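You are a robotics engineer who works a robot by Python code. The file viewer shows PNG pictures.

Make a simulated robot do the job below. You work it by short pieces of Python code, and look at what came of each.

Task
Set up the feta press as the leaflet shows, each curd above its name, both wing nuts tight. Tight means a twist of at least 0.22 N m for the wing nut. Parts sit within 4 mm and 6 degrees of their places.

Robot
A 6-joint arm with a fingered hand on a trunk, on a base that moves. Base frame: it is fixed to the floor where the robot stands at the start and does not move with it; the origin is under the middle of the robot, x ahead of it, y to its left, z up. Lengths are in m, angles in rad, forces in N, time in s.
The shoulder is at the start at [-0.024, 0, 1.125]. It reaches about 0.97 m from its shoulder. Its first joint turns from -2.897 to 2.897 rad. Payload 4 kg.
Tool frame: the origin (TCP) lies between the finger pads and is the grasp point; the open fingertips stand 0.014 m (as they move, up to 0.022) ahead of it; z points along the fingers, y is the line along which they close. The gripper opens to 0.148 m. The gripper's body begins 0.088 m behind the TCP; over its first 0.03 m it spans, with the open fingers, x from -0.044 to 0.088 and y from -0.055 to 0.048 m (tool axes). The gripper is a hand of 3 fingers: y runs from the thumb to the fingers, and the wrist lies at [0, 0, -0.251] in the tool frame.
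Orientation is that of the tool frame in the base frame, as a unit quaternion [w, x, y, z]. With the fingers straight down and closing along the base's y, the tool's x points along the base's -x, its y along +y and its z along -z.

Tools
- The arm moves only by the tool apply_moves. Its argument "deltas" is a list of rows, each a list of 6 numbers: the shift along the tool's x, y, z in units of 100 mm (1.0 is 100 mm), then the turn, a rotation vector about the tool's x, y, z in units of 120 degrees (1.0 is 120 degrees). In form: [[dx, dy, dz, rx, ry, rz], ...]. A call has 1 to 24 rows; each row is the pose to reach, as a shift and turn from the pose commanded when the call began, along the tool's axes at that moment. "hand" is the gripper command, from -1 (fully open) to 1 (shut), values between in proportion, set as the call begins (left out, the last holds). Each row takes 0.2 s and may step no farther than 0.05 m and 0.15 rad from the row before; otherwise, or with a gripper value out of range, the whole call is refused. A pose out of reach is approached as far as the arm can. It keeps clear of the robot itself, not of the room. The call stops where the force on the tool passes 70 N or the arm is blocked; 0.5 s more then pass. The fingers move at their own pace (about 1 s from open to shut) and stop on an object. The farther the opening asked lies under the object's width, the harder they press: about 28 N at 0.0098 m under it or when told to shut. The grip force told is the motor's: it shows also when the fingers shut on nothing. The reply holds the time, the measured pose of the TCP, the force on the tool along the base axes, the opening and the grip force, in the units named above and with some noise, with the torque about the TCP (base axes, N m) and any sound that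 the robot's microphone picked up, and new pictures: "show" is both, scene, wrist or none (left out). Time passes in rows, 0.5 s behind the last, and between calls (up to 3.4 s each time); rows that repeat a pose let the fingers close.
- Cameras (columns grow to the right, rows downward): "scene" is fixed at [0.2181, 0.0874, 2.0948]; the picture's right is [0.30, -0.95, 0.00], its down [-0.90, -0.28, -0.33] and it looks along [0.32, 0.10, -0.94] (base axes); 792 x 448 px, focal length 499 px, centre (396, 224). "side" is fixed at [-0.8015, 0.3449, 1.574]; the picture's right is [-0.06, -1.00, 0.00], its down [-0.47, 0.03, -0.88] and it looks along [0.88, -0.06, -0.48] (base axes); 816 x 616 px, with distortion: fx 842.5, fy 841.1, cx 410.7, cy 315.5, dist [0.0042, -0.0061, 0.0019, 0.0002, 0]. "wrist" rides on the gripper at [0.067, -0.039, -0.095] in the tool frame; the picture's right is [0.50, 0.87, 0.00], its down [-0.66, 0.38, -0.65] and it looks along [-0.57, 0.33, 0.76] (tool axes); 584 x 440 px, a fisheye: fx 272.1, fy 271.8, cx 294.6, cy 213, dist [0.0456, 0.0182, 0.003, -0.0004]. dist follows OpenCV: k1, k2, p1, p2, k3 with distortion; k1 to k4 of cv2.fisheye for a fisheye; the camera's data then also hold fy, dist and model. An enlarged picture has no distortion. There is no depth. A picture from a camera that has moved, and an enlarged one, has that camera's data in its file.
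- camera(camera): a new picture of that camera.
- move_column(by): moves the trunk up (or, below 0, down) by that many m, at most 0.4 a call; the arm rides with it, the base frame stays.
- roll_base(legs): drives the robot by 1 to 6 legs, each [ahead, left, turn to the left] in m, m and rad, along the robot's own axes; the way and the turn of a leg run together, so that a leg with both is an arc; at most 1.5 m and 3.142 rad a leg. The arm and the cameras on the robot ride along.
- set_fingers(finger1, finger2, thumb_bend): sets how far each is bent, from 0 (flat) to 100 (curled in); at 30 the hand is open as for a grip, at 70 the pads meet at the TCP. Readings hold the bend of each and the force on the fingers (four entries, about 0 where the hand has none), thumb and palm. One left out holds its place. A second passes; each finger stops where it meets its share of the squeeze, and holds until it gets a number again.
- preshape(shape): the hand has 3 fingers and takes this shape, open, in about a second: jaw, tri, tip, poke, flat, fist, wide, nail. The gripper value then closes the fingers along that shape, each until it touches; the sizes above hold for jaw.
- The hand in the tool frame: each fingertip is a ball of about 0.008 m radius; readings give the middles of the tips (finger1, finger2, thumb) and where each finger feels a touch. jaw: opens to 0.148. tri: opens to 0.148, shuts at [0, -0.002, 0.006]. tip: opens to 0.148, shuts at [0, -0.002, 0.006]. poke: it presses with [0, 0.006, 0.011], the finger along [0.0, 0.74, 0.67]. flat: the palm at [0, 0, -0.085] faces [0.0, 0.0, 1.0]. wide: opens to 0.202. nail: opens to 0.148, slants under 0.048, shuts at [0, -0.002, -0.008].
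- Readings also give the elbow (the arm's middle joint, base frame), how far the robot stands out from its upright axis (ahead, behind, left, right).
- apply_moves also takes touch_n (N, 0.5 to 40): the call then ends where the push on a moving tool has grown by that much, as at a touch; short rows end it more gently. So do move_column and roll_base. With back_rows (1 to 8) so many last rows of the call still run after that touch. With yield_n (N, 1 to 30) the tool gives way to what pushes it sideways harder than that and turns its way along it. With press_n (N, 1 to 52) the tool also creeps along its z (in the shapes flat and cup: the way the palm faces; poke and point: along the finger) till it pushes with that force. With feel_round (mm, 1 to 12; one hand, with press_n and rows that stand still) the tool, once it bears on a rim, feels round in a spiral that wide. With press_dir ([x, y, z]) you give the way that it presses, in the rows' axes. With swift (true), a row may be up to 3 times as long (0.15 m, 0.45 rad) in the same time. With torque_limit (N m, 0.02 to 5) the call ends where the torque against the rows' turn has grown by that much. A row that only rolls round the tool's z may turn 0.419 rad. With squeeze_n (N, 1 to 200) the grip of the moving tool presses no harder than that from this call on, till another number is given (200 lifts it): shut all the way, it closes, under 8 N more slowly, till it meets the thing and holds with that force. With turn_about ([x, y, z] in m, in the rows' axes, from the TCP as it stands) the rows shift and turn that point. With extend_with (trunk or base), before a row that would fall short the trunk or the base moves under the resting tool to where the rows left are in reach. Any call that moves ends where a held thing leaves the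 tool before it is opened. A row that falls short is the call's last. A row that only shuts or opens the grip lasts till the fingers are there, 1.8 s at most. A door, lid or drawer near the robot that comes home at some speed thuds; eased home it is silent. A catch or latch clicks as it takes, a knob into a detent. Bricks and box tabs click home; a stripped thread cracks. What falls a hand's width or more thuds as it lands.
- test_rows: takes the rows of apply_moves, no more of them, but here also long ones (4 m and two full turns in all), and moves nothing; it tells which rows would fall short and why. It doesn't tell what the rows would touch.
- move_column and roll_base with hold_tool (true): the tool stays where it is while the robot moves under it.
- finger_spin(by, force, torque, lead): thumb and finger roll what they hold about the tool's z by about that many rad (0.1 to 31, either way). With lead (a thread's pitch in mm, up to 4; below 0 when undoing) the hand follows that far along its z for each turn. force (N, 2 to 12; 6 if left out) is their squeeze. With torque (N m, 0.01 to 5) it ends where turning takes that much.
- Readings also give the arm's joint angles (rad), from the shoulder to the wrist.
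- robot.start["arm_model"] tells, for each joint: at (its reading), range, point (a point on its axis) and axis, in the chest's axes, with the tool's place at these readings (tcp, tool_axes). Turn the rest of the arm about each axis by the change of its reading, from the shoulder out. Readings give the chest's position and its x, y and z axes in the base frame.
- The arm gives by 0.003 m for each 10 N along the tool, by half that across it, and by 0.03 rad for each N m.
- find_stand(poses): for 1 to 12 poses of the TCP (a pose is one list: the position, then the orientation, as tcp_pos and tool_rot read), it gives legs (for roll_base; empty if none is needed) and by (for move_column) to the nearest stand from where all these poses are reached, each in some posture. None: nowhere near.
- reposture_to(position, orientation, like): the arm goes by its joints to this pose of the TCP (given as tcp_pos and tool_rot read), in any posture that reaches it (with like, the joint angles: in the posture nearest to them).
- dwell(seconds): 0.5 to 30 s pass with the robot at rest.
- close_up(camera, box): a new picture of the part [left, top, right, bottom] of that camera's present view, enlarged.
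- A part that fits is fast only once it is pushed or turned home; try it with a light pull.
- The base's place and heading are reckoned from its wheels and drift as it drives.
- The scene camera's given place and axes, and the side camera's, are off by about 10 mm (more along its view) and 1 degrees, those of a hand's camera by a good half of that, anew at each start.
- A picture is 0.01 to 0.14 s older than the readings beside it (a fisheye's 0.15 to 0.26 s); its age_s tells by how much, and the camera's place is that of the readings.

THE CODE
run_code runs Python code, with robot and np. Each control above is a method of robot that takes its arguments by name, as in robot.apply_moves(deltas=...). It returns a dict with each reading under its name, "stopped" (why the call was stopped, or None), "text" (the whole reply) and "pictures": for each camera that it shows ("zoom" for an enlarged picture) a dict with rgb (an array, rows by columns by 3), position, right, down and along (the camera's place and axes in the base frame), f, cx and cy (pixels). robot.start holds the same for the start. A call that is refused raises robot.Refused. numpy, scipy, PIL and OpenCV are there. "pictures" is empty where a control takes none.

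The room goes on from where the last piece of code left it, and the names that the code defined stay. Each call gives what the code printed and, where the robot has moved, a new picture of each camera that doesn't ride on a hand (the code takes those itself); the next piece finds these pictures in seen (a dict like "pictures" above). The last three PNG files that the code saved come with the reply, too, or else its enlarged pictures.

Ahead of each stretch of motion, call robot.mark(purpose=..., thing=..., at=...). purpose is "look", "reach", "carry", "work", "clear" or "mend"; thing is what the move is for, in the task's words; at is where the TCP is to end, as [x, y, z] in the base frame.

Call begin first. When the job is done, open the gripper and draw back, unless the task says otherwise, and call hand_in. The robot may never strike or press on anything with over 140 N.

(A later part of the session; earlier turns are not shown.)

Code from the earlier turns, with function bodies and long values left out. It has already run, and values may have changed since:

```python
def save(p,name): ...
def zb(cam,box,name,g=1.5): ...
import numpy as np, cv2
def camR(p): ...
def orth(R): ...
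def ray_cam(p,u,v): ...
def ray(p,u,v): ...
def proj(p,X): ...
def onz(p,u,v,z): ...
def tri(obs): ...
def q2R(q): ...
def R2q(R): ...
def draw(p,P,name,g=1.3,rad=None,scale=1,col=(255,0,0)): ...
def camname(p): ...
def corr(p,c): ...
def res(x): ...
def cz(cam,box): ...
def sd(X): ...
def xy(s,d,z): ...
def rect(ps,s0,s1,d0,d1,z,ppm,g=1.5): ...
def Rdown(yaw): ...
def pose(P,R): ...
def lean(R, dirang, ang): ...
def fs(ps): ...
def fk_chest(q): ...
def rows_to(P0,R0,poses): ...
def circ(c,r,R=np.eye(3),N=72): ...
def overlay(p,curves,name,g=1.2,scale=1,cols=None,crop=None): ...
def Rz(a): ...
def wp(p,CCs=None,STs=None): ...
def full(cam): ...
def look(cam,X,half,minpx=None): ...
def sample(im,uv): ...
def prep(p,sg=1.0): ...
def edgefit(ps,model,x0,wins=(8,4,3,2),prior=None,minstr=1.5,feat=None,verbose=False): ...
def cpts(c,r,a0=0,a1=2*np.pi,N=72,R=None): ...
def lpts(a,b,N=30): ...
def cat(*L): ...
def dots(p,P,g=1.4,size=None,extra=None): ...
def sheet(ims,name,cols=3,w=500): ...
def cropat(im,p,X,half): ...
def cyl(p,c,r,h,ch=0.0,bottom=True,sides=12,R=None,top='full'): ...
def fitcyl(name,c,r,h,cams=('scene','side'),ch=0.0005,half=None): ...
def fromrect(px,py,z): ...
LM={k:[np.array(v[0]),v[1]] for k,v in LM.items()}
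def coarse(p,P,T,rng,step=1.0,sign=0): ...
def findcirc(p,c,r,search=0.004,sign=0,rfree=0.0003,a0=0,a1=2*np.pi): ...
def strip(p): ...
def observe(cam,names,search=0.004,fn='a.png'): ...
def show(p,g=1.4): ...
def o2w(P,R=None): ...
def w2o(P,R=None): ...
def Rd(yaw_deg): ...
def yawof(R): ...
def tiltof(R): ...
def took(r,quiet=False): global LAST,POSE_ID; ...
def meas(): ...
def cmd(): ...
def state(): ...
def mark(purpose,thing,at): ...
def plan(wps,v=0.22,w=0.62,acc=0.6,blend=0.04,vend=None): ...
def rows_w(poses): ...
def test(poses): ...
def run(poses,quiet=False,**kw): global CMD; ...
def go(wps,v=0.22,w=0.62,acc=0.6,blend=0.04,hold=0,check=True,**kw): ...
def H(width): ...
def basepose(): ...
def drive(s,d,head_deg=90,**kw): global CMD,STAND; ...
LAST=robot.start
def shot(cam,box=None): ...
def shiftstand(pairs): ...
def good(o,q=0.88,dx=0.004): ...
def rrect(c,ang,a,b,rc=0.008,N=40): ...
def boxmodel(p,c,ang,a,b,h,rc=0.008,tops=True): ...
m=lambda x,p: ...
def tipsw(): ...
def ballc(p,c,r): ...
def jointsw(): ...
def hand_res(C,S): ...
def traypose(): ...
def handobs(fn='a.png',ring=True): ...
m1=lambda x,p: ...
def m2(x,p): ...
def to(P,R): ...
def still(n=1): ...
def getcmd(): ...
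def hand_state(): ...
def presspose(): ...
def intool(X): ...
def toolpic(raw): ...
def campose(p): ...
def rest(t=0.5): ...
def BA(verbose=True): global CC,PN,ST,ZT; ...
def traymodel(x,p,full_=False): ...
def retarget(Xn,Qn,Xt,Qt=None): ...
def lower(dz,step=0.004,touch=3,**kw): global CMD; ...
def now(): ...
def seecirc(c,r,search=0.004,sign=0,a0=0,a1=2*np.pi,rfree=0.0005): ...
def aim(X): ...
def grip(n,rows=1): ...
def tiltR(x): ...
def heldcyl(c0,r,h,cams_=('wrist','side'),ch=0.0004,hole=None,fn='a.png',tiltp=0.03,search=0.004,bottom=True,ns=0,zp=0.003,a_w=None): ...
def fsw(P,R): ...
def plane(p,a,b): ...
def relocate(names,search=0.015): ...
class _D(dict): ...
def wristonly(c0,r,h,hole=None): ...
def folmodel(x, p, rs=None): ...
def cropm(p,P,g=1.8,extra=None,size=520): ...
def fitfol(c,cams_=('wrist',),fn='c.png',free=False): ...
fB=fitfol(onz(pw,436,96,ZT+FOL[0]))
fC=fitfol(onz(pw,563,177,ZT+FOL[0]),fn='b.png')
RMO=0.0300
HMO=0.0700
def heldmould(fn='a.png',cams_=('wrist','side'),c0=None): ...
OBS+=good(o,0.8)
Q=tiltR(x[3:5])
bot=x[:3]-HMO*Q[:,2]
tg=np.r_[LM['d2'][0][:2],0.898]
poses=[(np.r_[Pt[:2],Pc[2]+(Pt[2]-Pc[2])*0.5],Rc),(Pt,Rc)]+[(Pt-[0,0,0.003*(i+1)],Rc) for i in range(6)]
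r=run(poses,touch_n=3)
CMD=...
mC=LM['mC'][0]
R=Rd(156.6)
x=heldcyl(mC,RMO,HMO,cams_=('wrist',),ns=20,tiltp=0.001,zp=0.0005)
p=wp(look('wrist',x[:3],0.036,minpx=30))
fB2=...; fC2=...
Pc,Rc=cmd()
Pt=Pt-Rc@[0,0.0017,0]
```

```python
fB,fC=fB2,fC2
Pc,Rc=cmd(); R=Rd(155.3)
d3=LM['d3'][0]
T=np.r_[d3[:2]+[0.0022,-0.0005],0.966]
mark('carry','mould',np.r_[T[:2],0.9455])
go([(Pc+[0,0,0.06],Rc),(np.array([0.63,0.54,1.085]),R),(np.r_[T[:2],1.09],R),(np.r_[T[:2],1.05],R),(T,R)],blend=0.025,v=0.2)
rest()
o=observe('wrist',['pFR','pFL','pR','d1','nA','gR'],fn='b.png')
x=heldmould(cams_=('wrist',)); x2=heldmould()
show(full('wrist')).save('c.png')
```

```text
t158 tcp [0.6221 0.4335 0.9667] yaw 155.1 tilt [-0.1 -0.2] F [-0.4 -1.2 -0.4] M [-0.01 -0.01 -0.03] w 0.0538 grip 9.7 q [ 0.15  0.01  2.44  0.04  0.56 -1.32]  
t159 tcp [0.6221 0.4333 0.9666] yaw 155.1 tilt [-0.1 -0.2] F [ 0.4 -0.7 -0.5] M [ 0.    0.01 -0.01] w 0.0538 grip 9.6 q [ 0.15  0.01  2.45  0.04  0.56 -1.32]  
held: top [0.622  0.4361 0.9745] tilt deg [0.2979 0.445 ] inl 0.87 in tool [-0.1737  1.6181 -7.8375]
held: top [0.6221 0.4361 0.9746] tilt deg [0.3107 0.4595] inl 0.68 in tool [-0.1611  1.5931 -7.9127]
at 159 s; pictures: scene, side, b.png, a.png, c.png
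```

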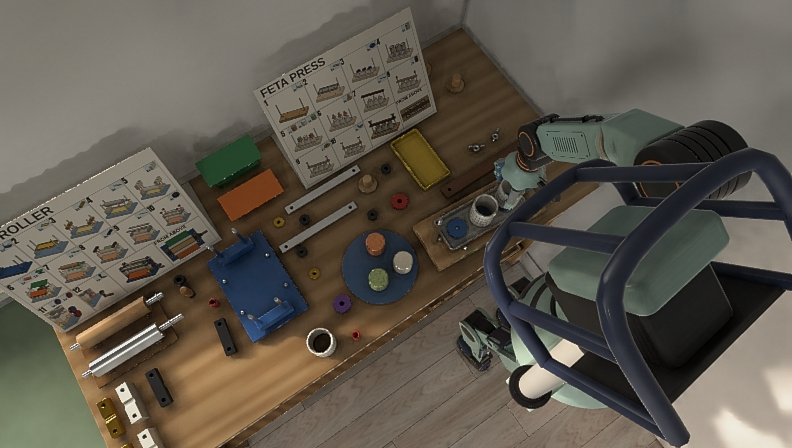

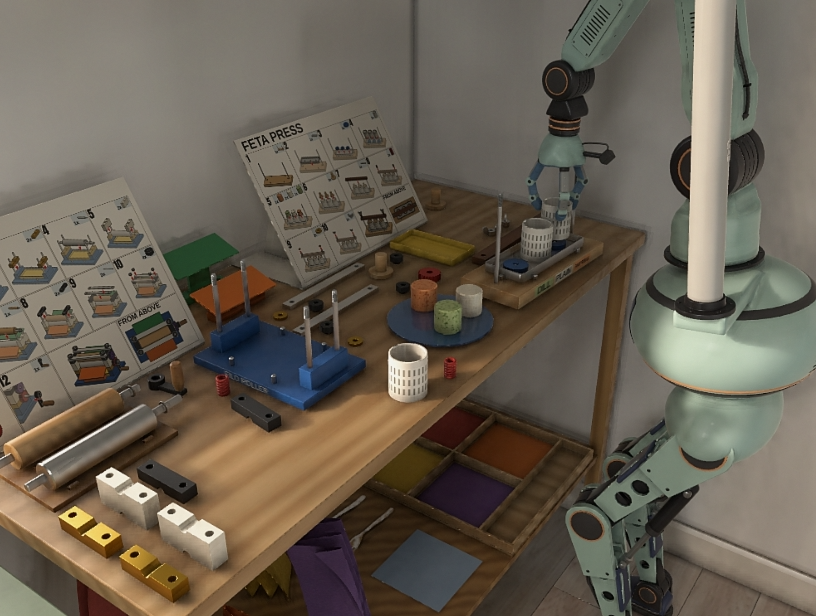

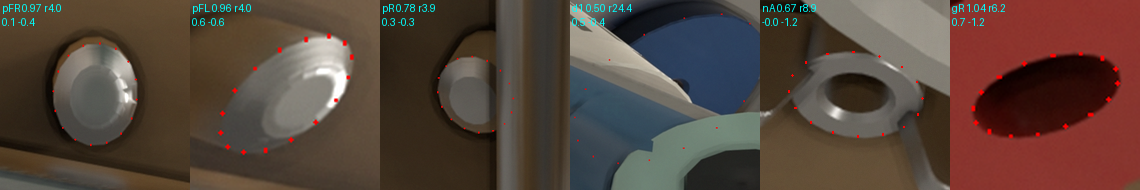

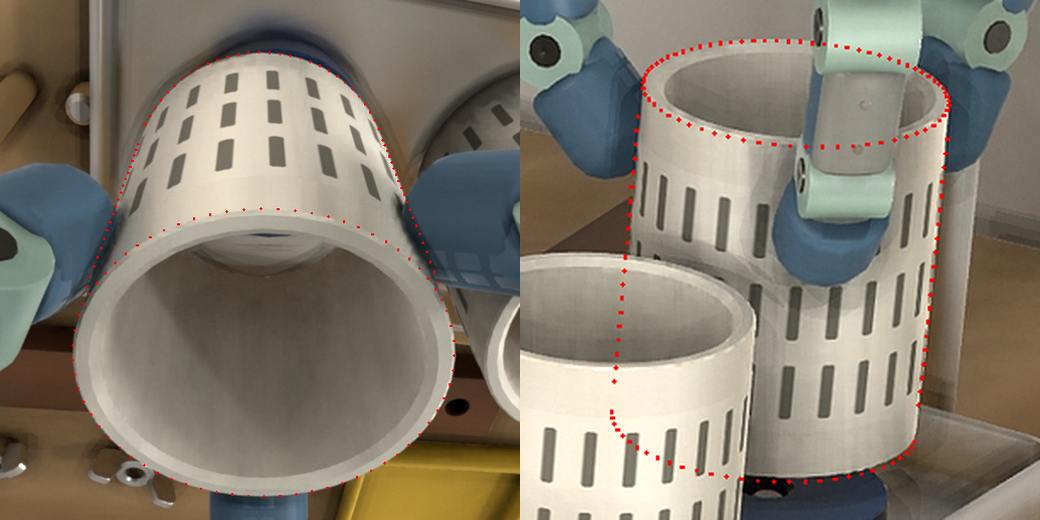

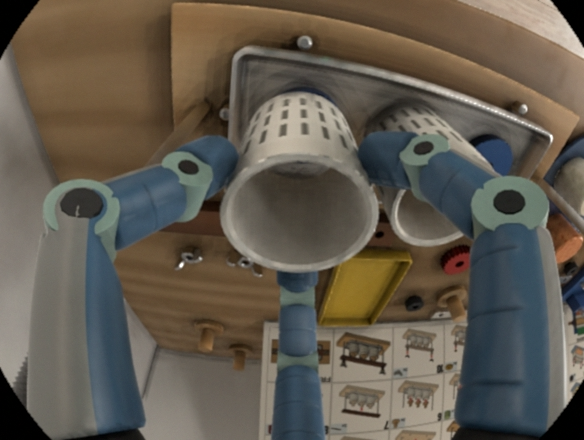

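```python
print(now()[0],cmd()[0],meas()[0])
c1,r1,q,im=seecirc(LM['d3'][0],0.0243,search=0.003,a0=np.radians(-135),a1=np.radians(-45),rfree=0.0001)
print(c1,r1,q); im.save('a.png')
p=wp(look('wrist',[0.6183,0.42,0.893],0.03))
overlay(p,[circ(LM['d3'][0],0.0243),circ(LM['d3'][0]-[0,0,0.01],0.0243),circ(x[:3]-HMO*tiltR(x[3:5])[:,2],0.03)],'b.png',g=2)
show(look('side',[0.65,0.43,0.99],0.08)).save('c.png')
```

```text
[0.6234 0.4353 0.9667] [0.6205 0.4331 0.966 ] [0.6221 0.4333 0.9666]
[0.6183 0.4343 0.893 ] 0.024300805435176667 0.4166666666666667
at 159 s; pictures: a.png, b.png, c.png
```

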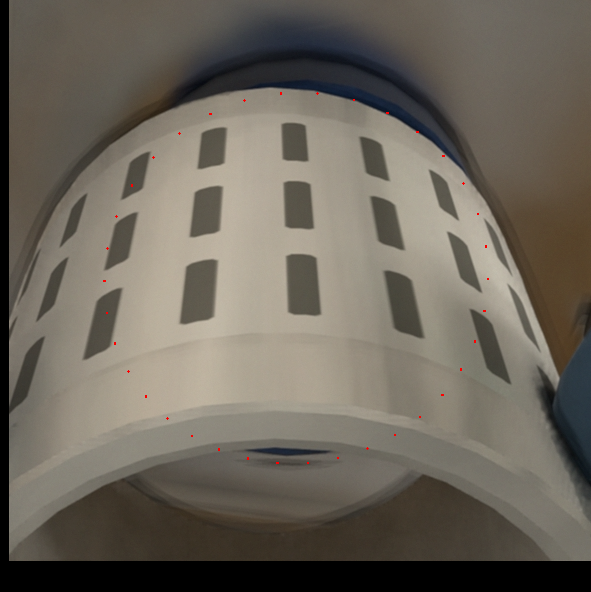

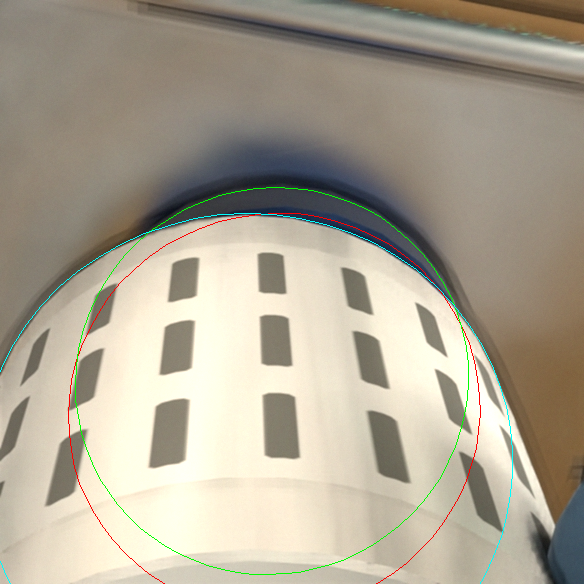

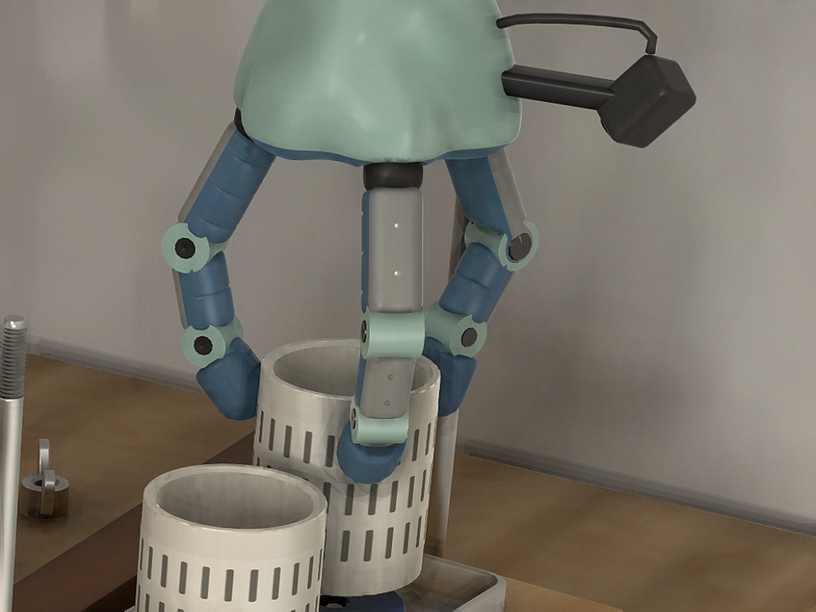

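```python
g=o2w(*getcmd()); print(g[0],yawof(g[1]),cmd()[0])
Q=tiltR(x[3:5]); bot=x[:3]-HMO*Q[:,2]; print(bot)
tg=np.r_[0.6184,0.4333,0.8975]
Pt,Rt=retarget(bot,Q,tg); Pc,Rc=cmd()
print(Pt-Pc)
r=run([(np.r_[Pt[:2],Pc[2]-0.002],Rc),(Pt,Rc)],touch_n=3)
rest(); x=heldmould(cams_=('wrist',)); print(now()[0],cmd()[0]); print(x[:3]-HMO*tiltR(x[3:5])[:,2])
```

```text
[0.6211 0.4334 0.9661] 155.2977449199477 [0.6205 0.4331 0.966 ]
[0.6215 0.4365 0.9045]
[-0.0031 -0.0032 -0.007 ]
t160 tcp [0.6187 0.4309 0.9597] yaw 155.1 tilt [-0.1 -0.2] F [-0.3  0.2  0.4] M [ 0.02 -0.01 -0.02] w 0.0538 grip 10.4 q [ 0.14  0.02  2.47  0.04  0.53 -1.31]  
t160 tcp [0.6186 0.4306 0.9598] yaw 155.1 tilt [-0.1 -0.2] F [-0.1 -0.5 -1.1] M [-0.02 -0.01 -0.02] w 0.0538 grip 10.4 q [ 0.14  0.02  2.47  0.04  0.53 -1.31]  
held: top [0.6177 0.4332 0.9668] tilt deg [-0.3485  0.3027] inl 0.79 in tool [-0.8315  2.0703 -7.5658]
[0.6192 0.4315 0.9593] [0.6174 0.4299 0.959 ]
[0.6173 0.4328 0.8968]
at 160 s; pictures: scene, side, a.png
```

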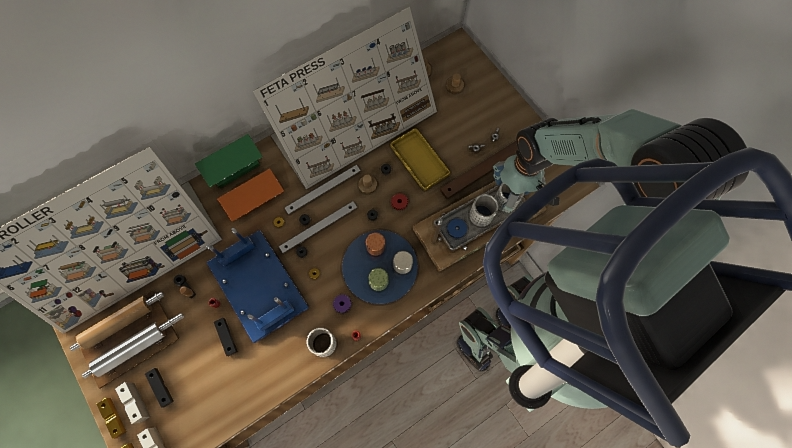

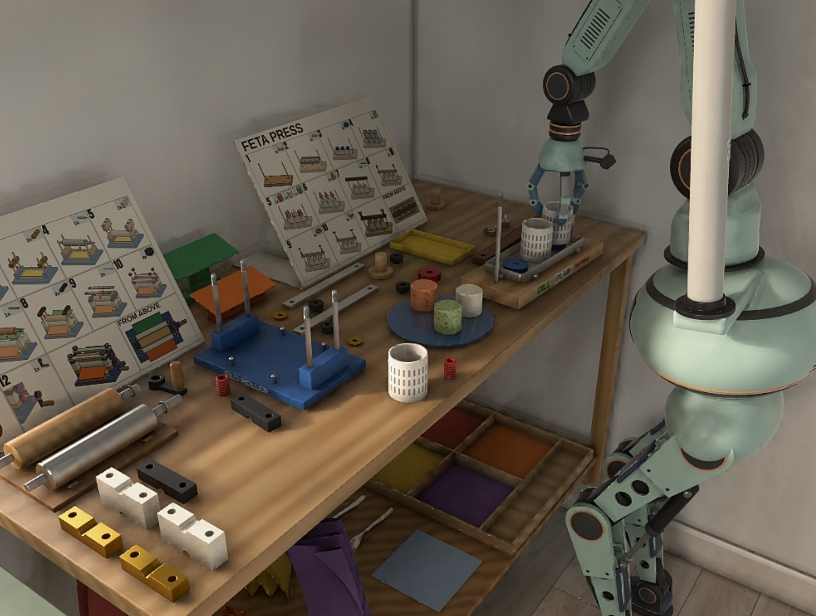

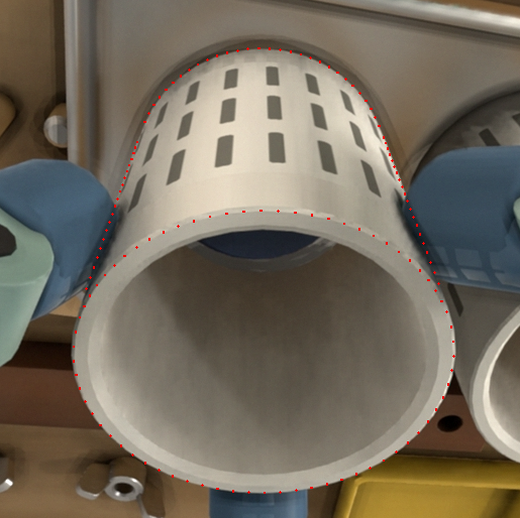

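```python
def down(Pt,dz,step=0.003,touch=3,R=None,**kw):
    global CMD
    Rc=cmd()[1] if R is None else R; N=int(np.ceil(dz/step))
    r=run([(np.array(Pt)-[0,0,dz*(i+1)/N],Rc) for i in range(N)],touch_n=touch,**kw)
    if r['stopped']:
        g=o2w(*getcmd())[0]; CMD=w2o(np.r_[Pt[:2],g[2]],Rc)
    return r
Pc,Rc=cmd()
r=down(Pc+[0.0008,0.0004,0],0.018)
rest(); x=heldmould(cams_=('wrist',)); print(now()[0],cmd()[0]); hand_state()
```

```text
t162 tcp [0.6175 0.4298 0.9449] yaw 155.1 tilt [-0.1 -0.2] F [ 0.5 -0.3  0.6] M [ 0.02 -0.01  0.01] w 0.0538 grip 10.3 q [ 0.14  0.06  2.48  0.04  0.48 -1.31] STOP: stopped in row 6: the force on the tool changed by as much as was asked; the commanded pose now lies on the row's line, as far along as the tool got 
t162 tcp [0.6176 0.4297 0.9449] yaw 155.1 tilt [-0.1 -0.2] F [0.5 0.4 0.8] M [ 0.01 -0.02 -0.02] w 0.0542 grip 10.3 q [ 0.14  0.06  2.48  0.04  0.48 -1.31]  
held: top [0.6181 0.4316 0.9529] tilt deg [-0.7549 -0.1909] inl 0.71 in tool [-0.7442  1.7298 -8.1052]
[0.6193 0.4302 0.9448] [0.6182 0.4303 0.9449]
tips [[0.0303, 0.0166, 0.0047], [-0.0317, 0.0172, 0.006], [0.0005, -0.0342, 0.0064]] forces [7.7, 8.8, 0.1, 0.1, 9.5, 0.0] touch [[0.025, 0.0141, 0.0052], [-0.027, 0.0148, 0.006], [-0.0019, -0.0294, 0.0068]]
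at 163 s; pictures: scene, side, a.png
```

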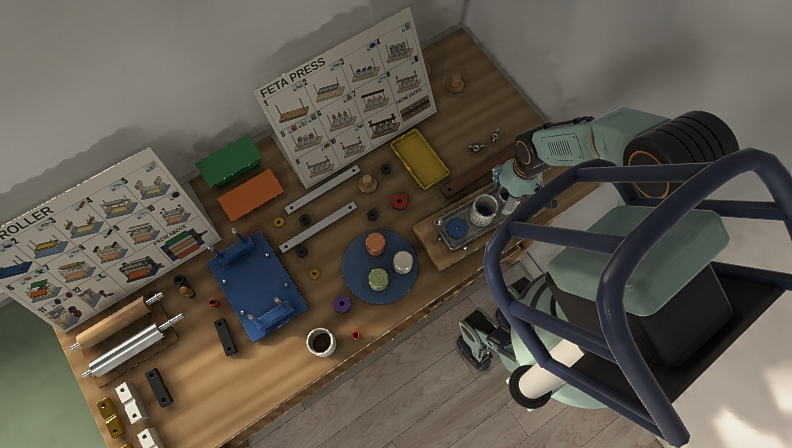

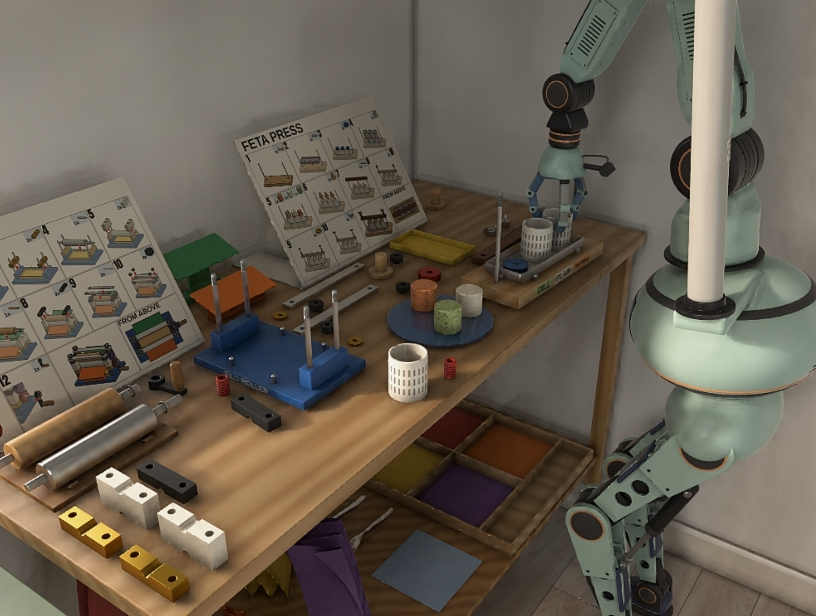

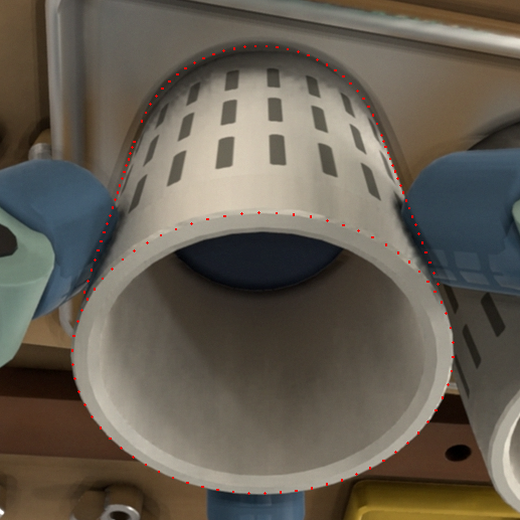

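```python
Pc,Rc=cmd()
mark('clear','mould',Pc+[0,0,0.08])
run(still(1),hand=H(0.070))
go([(Pc+[0,0,0.04],Rc)],v=0.15) if False else None
mA=LM['mA'][0]; print(mA)
R=Rd(134.6)
mark('reach','mould',[mA[0],mA[1],0.9114])
go([(Pc+[0,0,0.10],Rc),(np.array([0.55,0.43,1.11]),Rd(152)),(np.array([0.28,0.41,1.105]),Rd(140)),(np.array([mA[0],mA[1],1.01]),R),(np.array([mA[0],mA[1],0.955]),R)],blend=0.035)
rest()
x=heldcyl(mA,RMO,HMO,cams_=('wrist',),ns=20,tiltp=0.001,zp=0.0005)
show(full('wrist')).save('b.png')
show(look('side',[0.546,0.437,0.92],0.09)).save('c.png')
```

```text
t164 tcp [0.6176 0.4297 0.9447] yaw 155.1 tilt [-0.1 -0.2] F [-1.   0.2  1. ] M [0.04 0.   0.02] w 0.0707 grip 0.0 q [ 0.14  0.06  2.48  0.04  0.48 -1.31]  
[0.0529 0.398  0.9193]
NOT RUN: would fall short: row 13, 14, 15, 16, 17, 18, 19 (row 13: the arm would meet the robot's body; short by 0.029 m and 0.017 rad; another posture of the arm reaches the last pose; with extend_with the robot looks for a place from which the rows are in reach)
Traceback (most recent call last):
  File "code97", line 8, in <module>
    go([(Pc+[0,0,0.10],Rc),(np.array([0.55,0.43,1.11]),Rd(152)),(np.array([0.28,0.41,1.105]),Rd(140)),(np.array([mA[0],mA[1],1.01]),R),(np.array([mA[0],mA[1],0.955]),R)],blend=0.035)
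    ~~^^^^^^^^^^^^^^^^^^^^^^^^^^^^^^^^^^^^^^^^^^^^^^^^^^^^^^^^^^^^^^^^^^^^^^^^^^^^^^^^^^^^^^^^^^^^^^^^^^^^^^^^^^^^^^^^^^^^^^^^^^^^^^^^^^^^^^^^^^^^^^^^^^^^^^^^^^^^^^^^^^^^^^^^^^^^^^^^
RuntimeError: unreachable
at 164 s; pictures: scene, side
```

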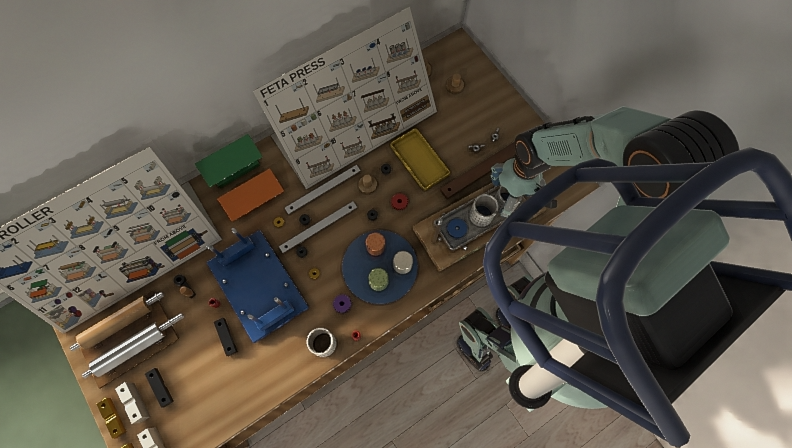

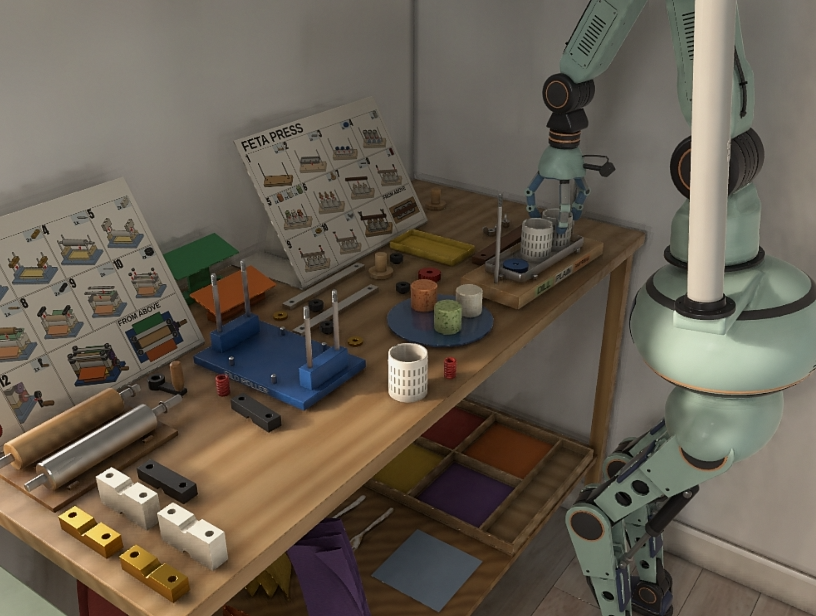

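```python
Pc,Rc=cmd()
def tst(wps):
    r=test(wps); return r
import io,contextlib
for name,wps in dict(
 mA_low=[(Pc+[0,0,0.12],Rc),(np.array([0.45,0.56,1.05]),Rd(140)),(np.array([0.25,0.5,1.0]),Rd(134.6)),(np.array([0.053,0.398,0.955]),Rd(134.6)),(np.array([0.053,0.398,0.911]),Rd(134.6))],
 green=[(Pc+[0,0,0.12],Rc),(np.array([0.45,0.56,1.05]),Rd(140)),(np.array([0.245,0.45,0.95]),Rd(175)),(np.array([0.245,0.45,0.89]),Rd(175)),(np.array([0.245,0.45,1.10]),Rd(175))],
 white=[(Pc+[0,0,0.12],Rc),(np.array([0.45,0.56,1.05]),Rd(140)),(np.array([0.32,0.45,0.95]),Rd(175)),(np.array([0.32,0.45,0.89]),Rd(175)),(np.array([0.32,0.45,1.10]),Rd(175))],
 left=[(Pc+[0,0,0.12],Rc),(np.array([0.476,0.444,1.10]),Rd(134.6)),(np.array([0.476,0.444,0.945]),Rd(134.6))],
 ).items():
    print(name); print(tst(wps))
print(fsw(np.array([0.053,0.398,0.911]),Rd(134.6)))
print(basepose(), LAST['chest'] if 'chest' in LAST else LAST.keys())
```

```text
mA_low
every row is in reach
green
every row is in reach
white
every row is in reach
left
every row is in reach
(np.float64(0.576), np.float64(0.235), 90, 0.0)
[0.5768 0.1601 1.5777] dict_keys(['stopped', 'text', 't', 'tcp_pos', 'tool_rot', 'wrist_force', 'mean force', 'moment', 'width', 'finger_force', 'shape', 'bend', 'finger forces', 'fingertips', 'joint angles', 'elbow', "joints allow a turn about the tool's z of", 'trunk travel left (down, up)', 'robot x, y, heading', 'stands out', 'chest position', 'chest axes', 'pictures'])
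at 164 s; pictures: scene, side
```

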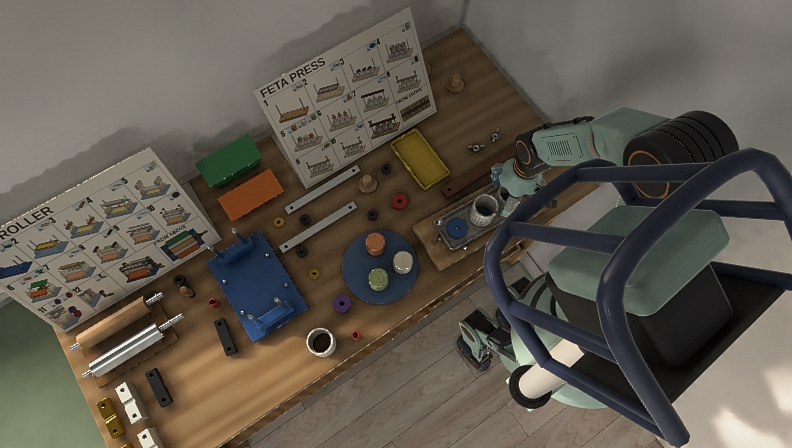

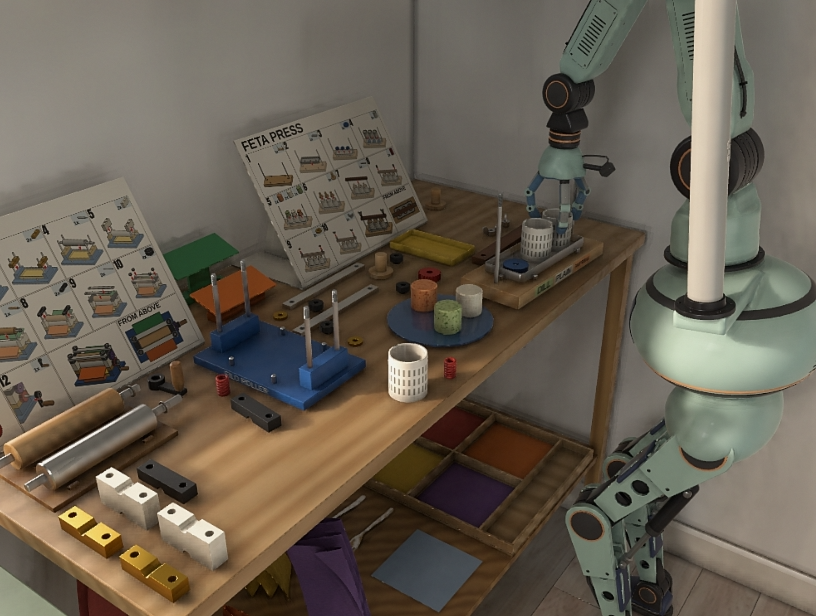

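```python
def ok(wps):
    f=io.StringIO()
    with contextlib.redirect_stdout(f): r=test(wps)
    return 'every row' in (str(r)+f.getvalue())
pre=[(Pc+[0,0,0.12],Rc),(np.array([0.45,0.56,1.05]),Rd(140))]
for s,d in [(0.45,0.445),(0.40,0.45),(0.35,0.45),(0.32,0.45),(0.28,0.41),(0.245,0.45),(0.2,0.41),(0.2,0.45),(0.15,0.40),(0.1,0.40),(0.053,0.398),(0.128,0.37)]:
    print((s,d),[z for z in (0.9,0.95,1.0,1.03,1.06,1.1,1.14) if ok(pre+[(np.array([s,d,z]),Rd(140))])])
```

```text
(0.45, 0.445) [0.9, 0.95, 1.0, 1.03, 1.06, 1.1, 1.14]
(0.4, 0.45) [0.9, 0.95, 1.0, 1.03, 1.06, 1.1, 1.14]
(0.35, 0.45) [0.9, 0.95, 1.0, 1.03, 1.06, 1.1, 1.14]
(0.32, 0.45) [0.9, 0.95, 1.0, 1.03, 1.06, 1.1, 1.14]
(0.28, 0.41) [0.9, 0.95, 1.0, 1.03, 1.06, 1.1, 1.14]
(0.245, 0.45) [0.9, 0.95, 1.0, 1.03, 1.06, 1.1, 1.14]
(0.2, 0.41) [0.9, 0.95, 1.0, 1.03, 1.06]
(0.2, 0.45) [0.9, 0.95, 1.0, 1.03, 1.06, 1.1, 1.14]
(0.15, 0.4) [0.9, 0.95, 1.0, 1.03, 1.06, 1.1]
(0.1, 0.4) [0.9, 0.95, 1.0, 1.03, 1.06, 1.1, 1.14]
(0.053, 0.398) [0.9, 0.95, 1.0, 1.03, 1.06, 1.1, 1.14]
(0.128, 0.37) [0.9, 0.95, 1.0, 1.03, 1.06]
at 164 s; pictures: scene, side
```

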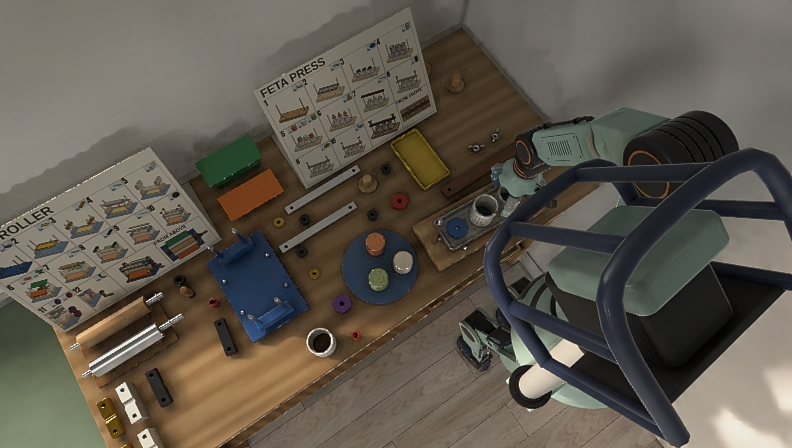

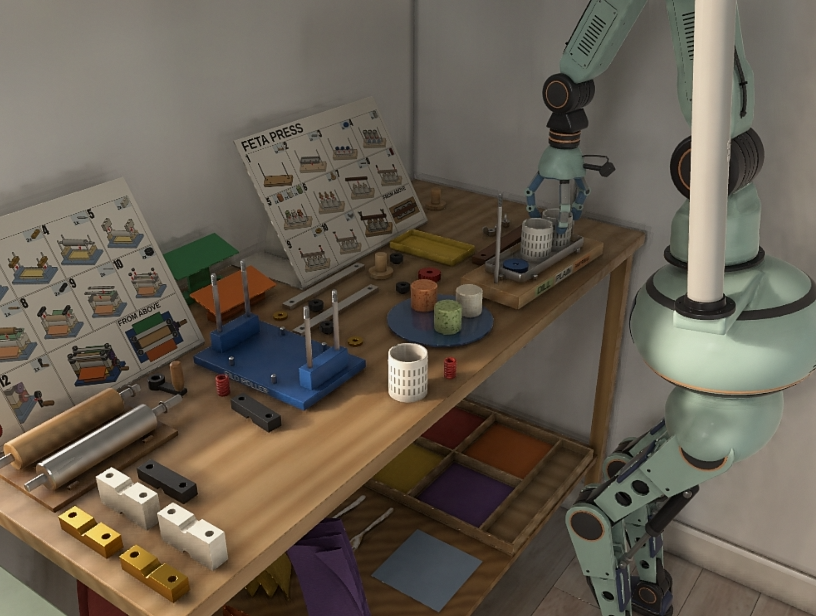

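```python
Pc,Rc=cmd(); R=Rd(134.6)
mark('reach','mould',[mA[0],mA[1],0.9114])
go([(Pc+[0,0,0.10],Rc),(np.array([0.55,0.445,1.11]),Rd(152)),(np.array([0.31,0.475,1.10]),Rd(142)),(np.array([0.17,0.45,1.03]),Rd(137)),(np.array([mA[0],mA[1],0.995]),R),(np.array([mA[0],mA[1],0.955]),R)],blend=0.035,hand=H(0.080))
rest()
x=heldcyl(mA,RMO,HMO,cams_=('wrist',),ns=20,tiltp=0.001,zp=0.0005)
show(full('wrist')).save('b.png')
show(look('side',[0.546,0.437,0.92],0.09)).save('c.png')
```

```text
t168 tcp [0.051  0.398  0.9552] yaw 134.7 tilt [ 0.1 -0.1] F [-0.   0.5  0.4] M [0.02 0.01 0.  ] w 0.0793 grip 0.1 q [-1.12  0.7   1.41 -0.14  0.98  0.43]  
t168 tcp [0.0512 0.398  0.9552] yaw 134.7 tilt [ 0.1 -0.1] F [-0.1  0.2  0. ] M [-0.02 -0.03 -0.01] w 0.0793 grip 0.1 q [-1.12  0.7   1.42 -0.14  0.97  0.43]  
held: top [0.0532 0.401  0.918 ] tilt deg [-0.132   0.0114] inl 0.84 in tool [-1.136   0.7079 36.9836]
at 168 s; pictures: scene, side, a.png, b.png, c.png
```

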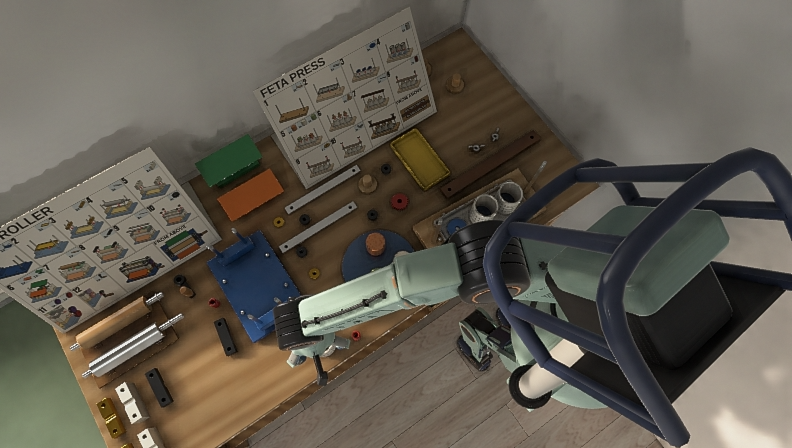

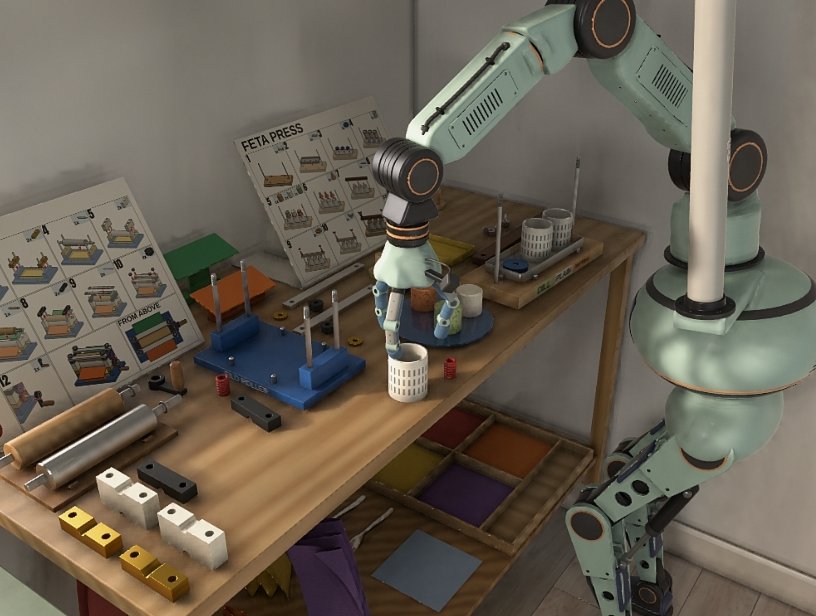

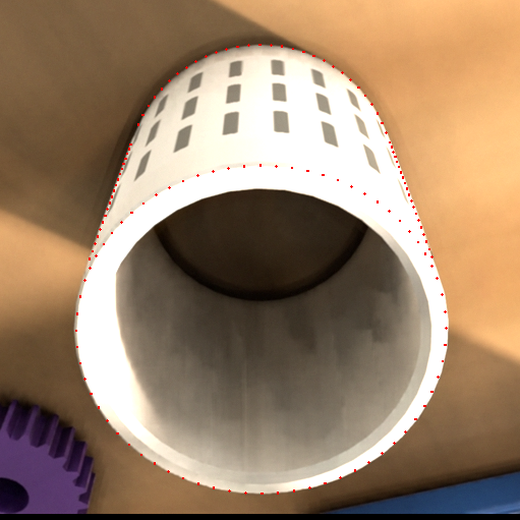

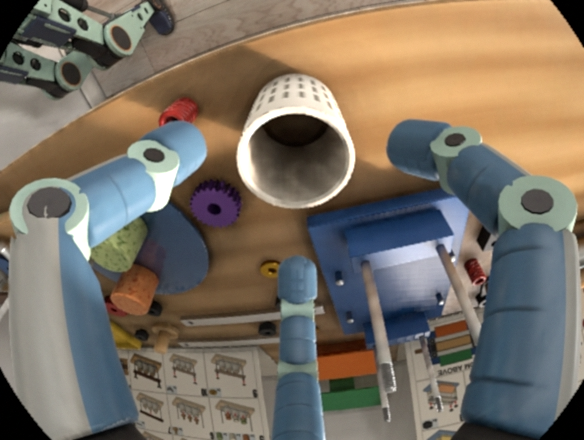

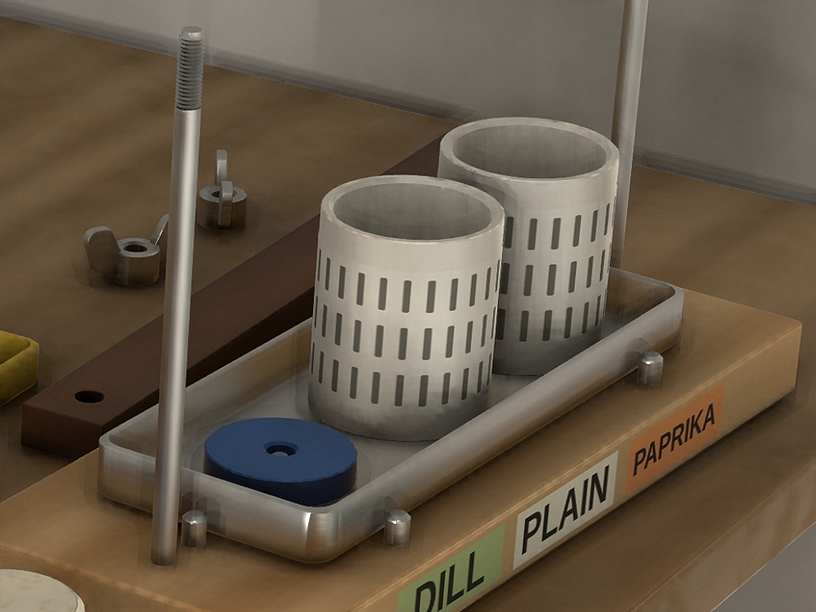

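```python
o=observe('wrist',['mA','gP','w2','al1','al3'],search=0.006,fn='b.png')
print([(k['k'],round(k['q'],2),k['dx']) for k in o])
Pc,Rc=cmd()
Pt=aim([x[0],x[1],0.9114])-Rc@[0,0.0017,0]
mark('reach','mould',Pt)
go([(Pt,Rc)],v=0.12)
grip(10)
OBS+=good(o,0.8,0.005); BA()
rest(); xh=heldmould(cams_=('wrist',))
```

```text
[('mA', 0.79, array([-0.   ,  0.002,  0.   ])), ('gP', 1.04, array([0.0001, 0.0021, 0.    ])), ('w2', 0.68, array([0.0001, 0.0024, 0.    ])), ('al1', 0.42, array([0.0003, 0.0028, 0.    ])), ('al3', 0.49, array([0.0044, 0.0026, 0.    ]))]
t169 tcp [0.055  0.3983 0.9109] yaw 134.7 tilt [ 0.1 -0.1] F [-0.5  0.9 -0.6] M [-0.02 -0.01  0.02] w 0.0793 grip 0.1 q [-1.11  0.76  1.45 -0.16  0.88  0.43]  
t171 tcp [0.055  0.3981 0.9111] yaw 134.7 tilt [ 0.1 -0.1] F [ 1.  -0.2 -0.4] M [ 0.   -0.04 -0.02] w 0.054 grip 10.1 q [-1.11  0.76  1.45 -0.16  0.88  0.43]  
tips [[0.0305, 0.0169, 0.006], [-0.0304, 0.0172, 0.006], [-0.0006, -0.0335, 0.0064]] forces [8.4, 8.1, 0.1, 0.0, 7.3, 0.0] touch [[0.0252, 0.0151, 0.0049], [-0.0249, 0.0149, 0.0057], [0.0003, -0.0274, 0.0061]]
scene [ -1.9  -1.9  31.2 -11.5  12.3   4.8] +- [1.9 1.9 1.3 1.3 1.4 1.4]
side [-1.5  3.1 13.2  2.6  1.4 -0.3] +- [2.1 1.3 1.9 0.7 1.4 1.2]
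wrist [ 0.2 -1.3 16.6  3.9 -5.8  7.1] +- [0.8 0.8 0.9 0.8 0.9 0.9]
stand 3 [ 0.0062 -0.0058  0.0238]
stand 4 [ 0.0069 -0.0056  0.0243]
ZT 0.8495 +- 0.0007; median err 0.07 mm [('mC', 'wrist', 12, 0.7)]
  pose 65 [-0.   0.5 -0.6  0.3  0.7  0.6]
  pose 67 [-0.   0.1 -0.1 -0.  -0.4 -0.4]
  pose 93 [-0.2 -0.1 -0.   0.  -0.1 -0. ]
  pose 98 [ 0.2  0.8  0.2 -0.3 -0.4  0. ]
  pose 115 [-0.2 -0.6 -0.1  0.3 -0.1  0.1]
t172 tcp [0.0552 0.3971 0.9111] yaw 134.8 tilt [ 0.1 -0.1] F [-0.1  0.1 -0.1] M [-0.01  0.02  0.04] w 0.054 grip 9.7 q [-1.11  0.76  1.45 -0.16  0.88  0.43]  
held: top [0.0552 0.3988 0.918 ] tilt deg [0.1992 0.0415] inl 0.81 in tool [-0.5232  1.647  -7.3588]
at 172 s; pictures: scene, side, b.png, a.png
```

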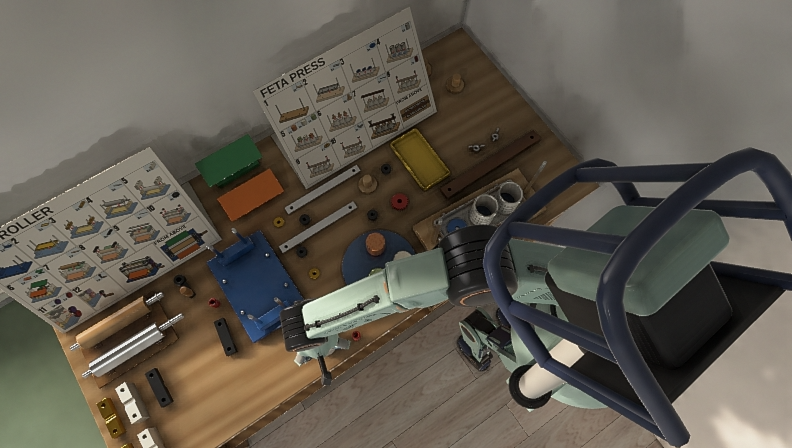

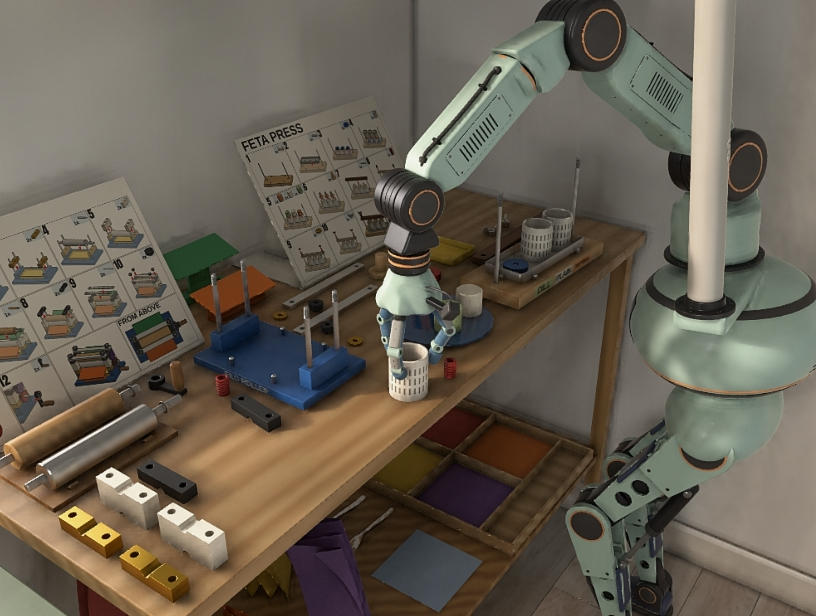

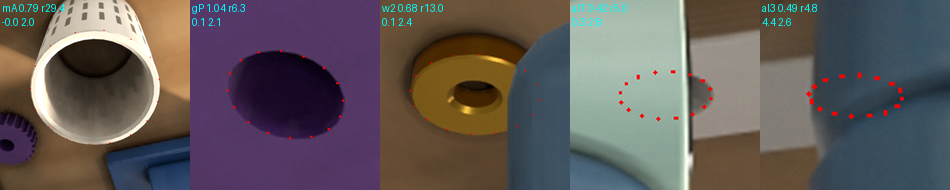

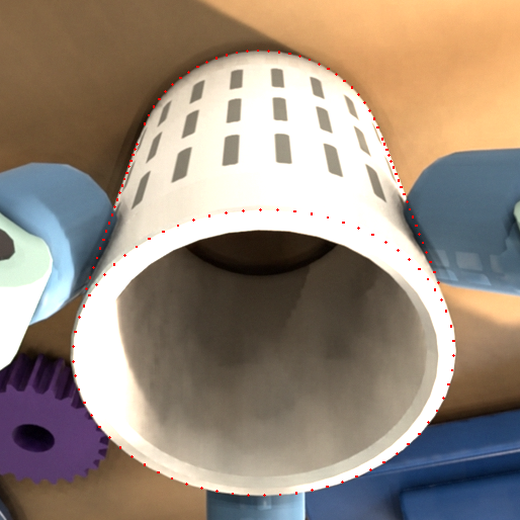

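```python
Pc,Rc=cmd(); R=Rd(135.5)
d1=LM['d1'][0]; print(d1,LM['rL'][0])
T=np.r_[d1[:2]-(R@[0,0.0017,0])[:2],0.963]
mark('carry','mould',np.r_[T[:2],0.945])
go([(Pc+[0,0,0.075],Rc),(np.array([0.17,0.455,1.035]),R),(np.array([0.32,0.52,1.10]),R),(np.array([0.46,0.53,1.10]),R),(np.r_[T[:2],1.09],R),(np.r_[T[:2],1.05],R),(T,R)],blend=0.03,v=0.2)
rest()
o=observe('wrist',['pFR','pFL','pL','gR','nA'],fn='b.png')
x=heldmould(cams_=('wrist',)); print(x[:3]-HMO*tiltR(x[3:5])[:,2], now()[0],cmd()[0])
p=wp(look('wrist',LM['d1'][0]-[0,0.012,0],0.03))
overlay(p,[circ(LM['d1'][0],0.0243),circ(LM['d1'][0]-[0,0,0.01],0.0243),circ(x[:3]-HMO*tiltR(x[3:5])[:,2],0.03)],'c.png',g=2)
```

```text
[0.4767 0.4441 0.893 ] [0.4088 0.4482 1.0543]
t176 tcp [0.4771 0.4424 0.9621] yaw 135.2 tilt [0. 0.] F [-0.9 -0.2  0.1] M [-0.01  0.03 -0.03] w 0.054 grip 9.9 q [-0.33  0.07  2.39 -0.08  0.56 -0.39]  
t176 tcp [0.4774 0.4428 0.9622] yaw 135.2 tilt [0. 0.] F [-0.1  0.2 -0.7] M [ 0.01  0.05 -0.03] w 0.054 grip 10.0 q [-0.33  0.07  2.39 -0.08  0.56 -0.39]  
held: top [0.4761 0.4452 0.9698] tilt deg [-0.1327  0.3163] inl 0.80 in tool [-0.8867  2.2831 -7.3862]
[0.4757 0.445  0.8998] [0.477  0.443  0.9624] [0.4779 0.4429 0.963 ]
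at 176 s; pictures: scene, side, b.png, a.png, c.png
```

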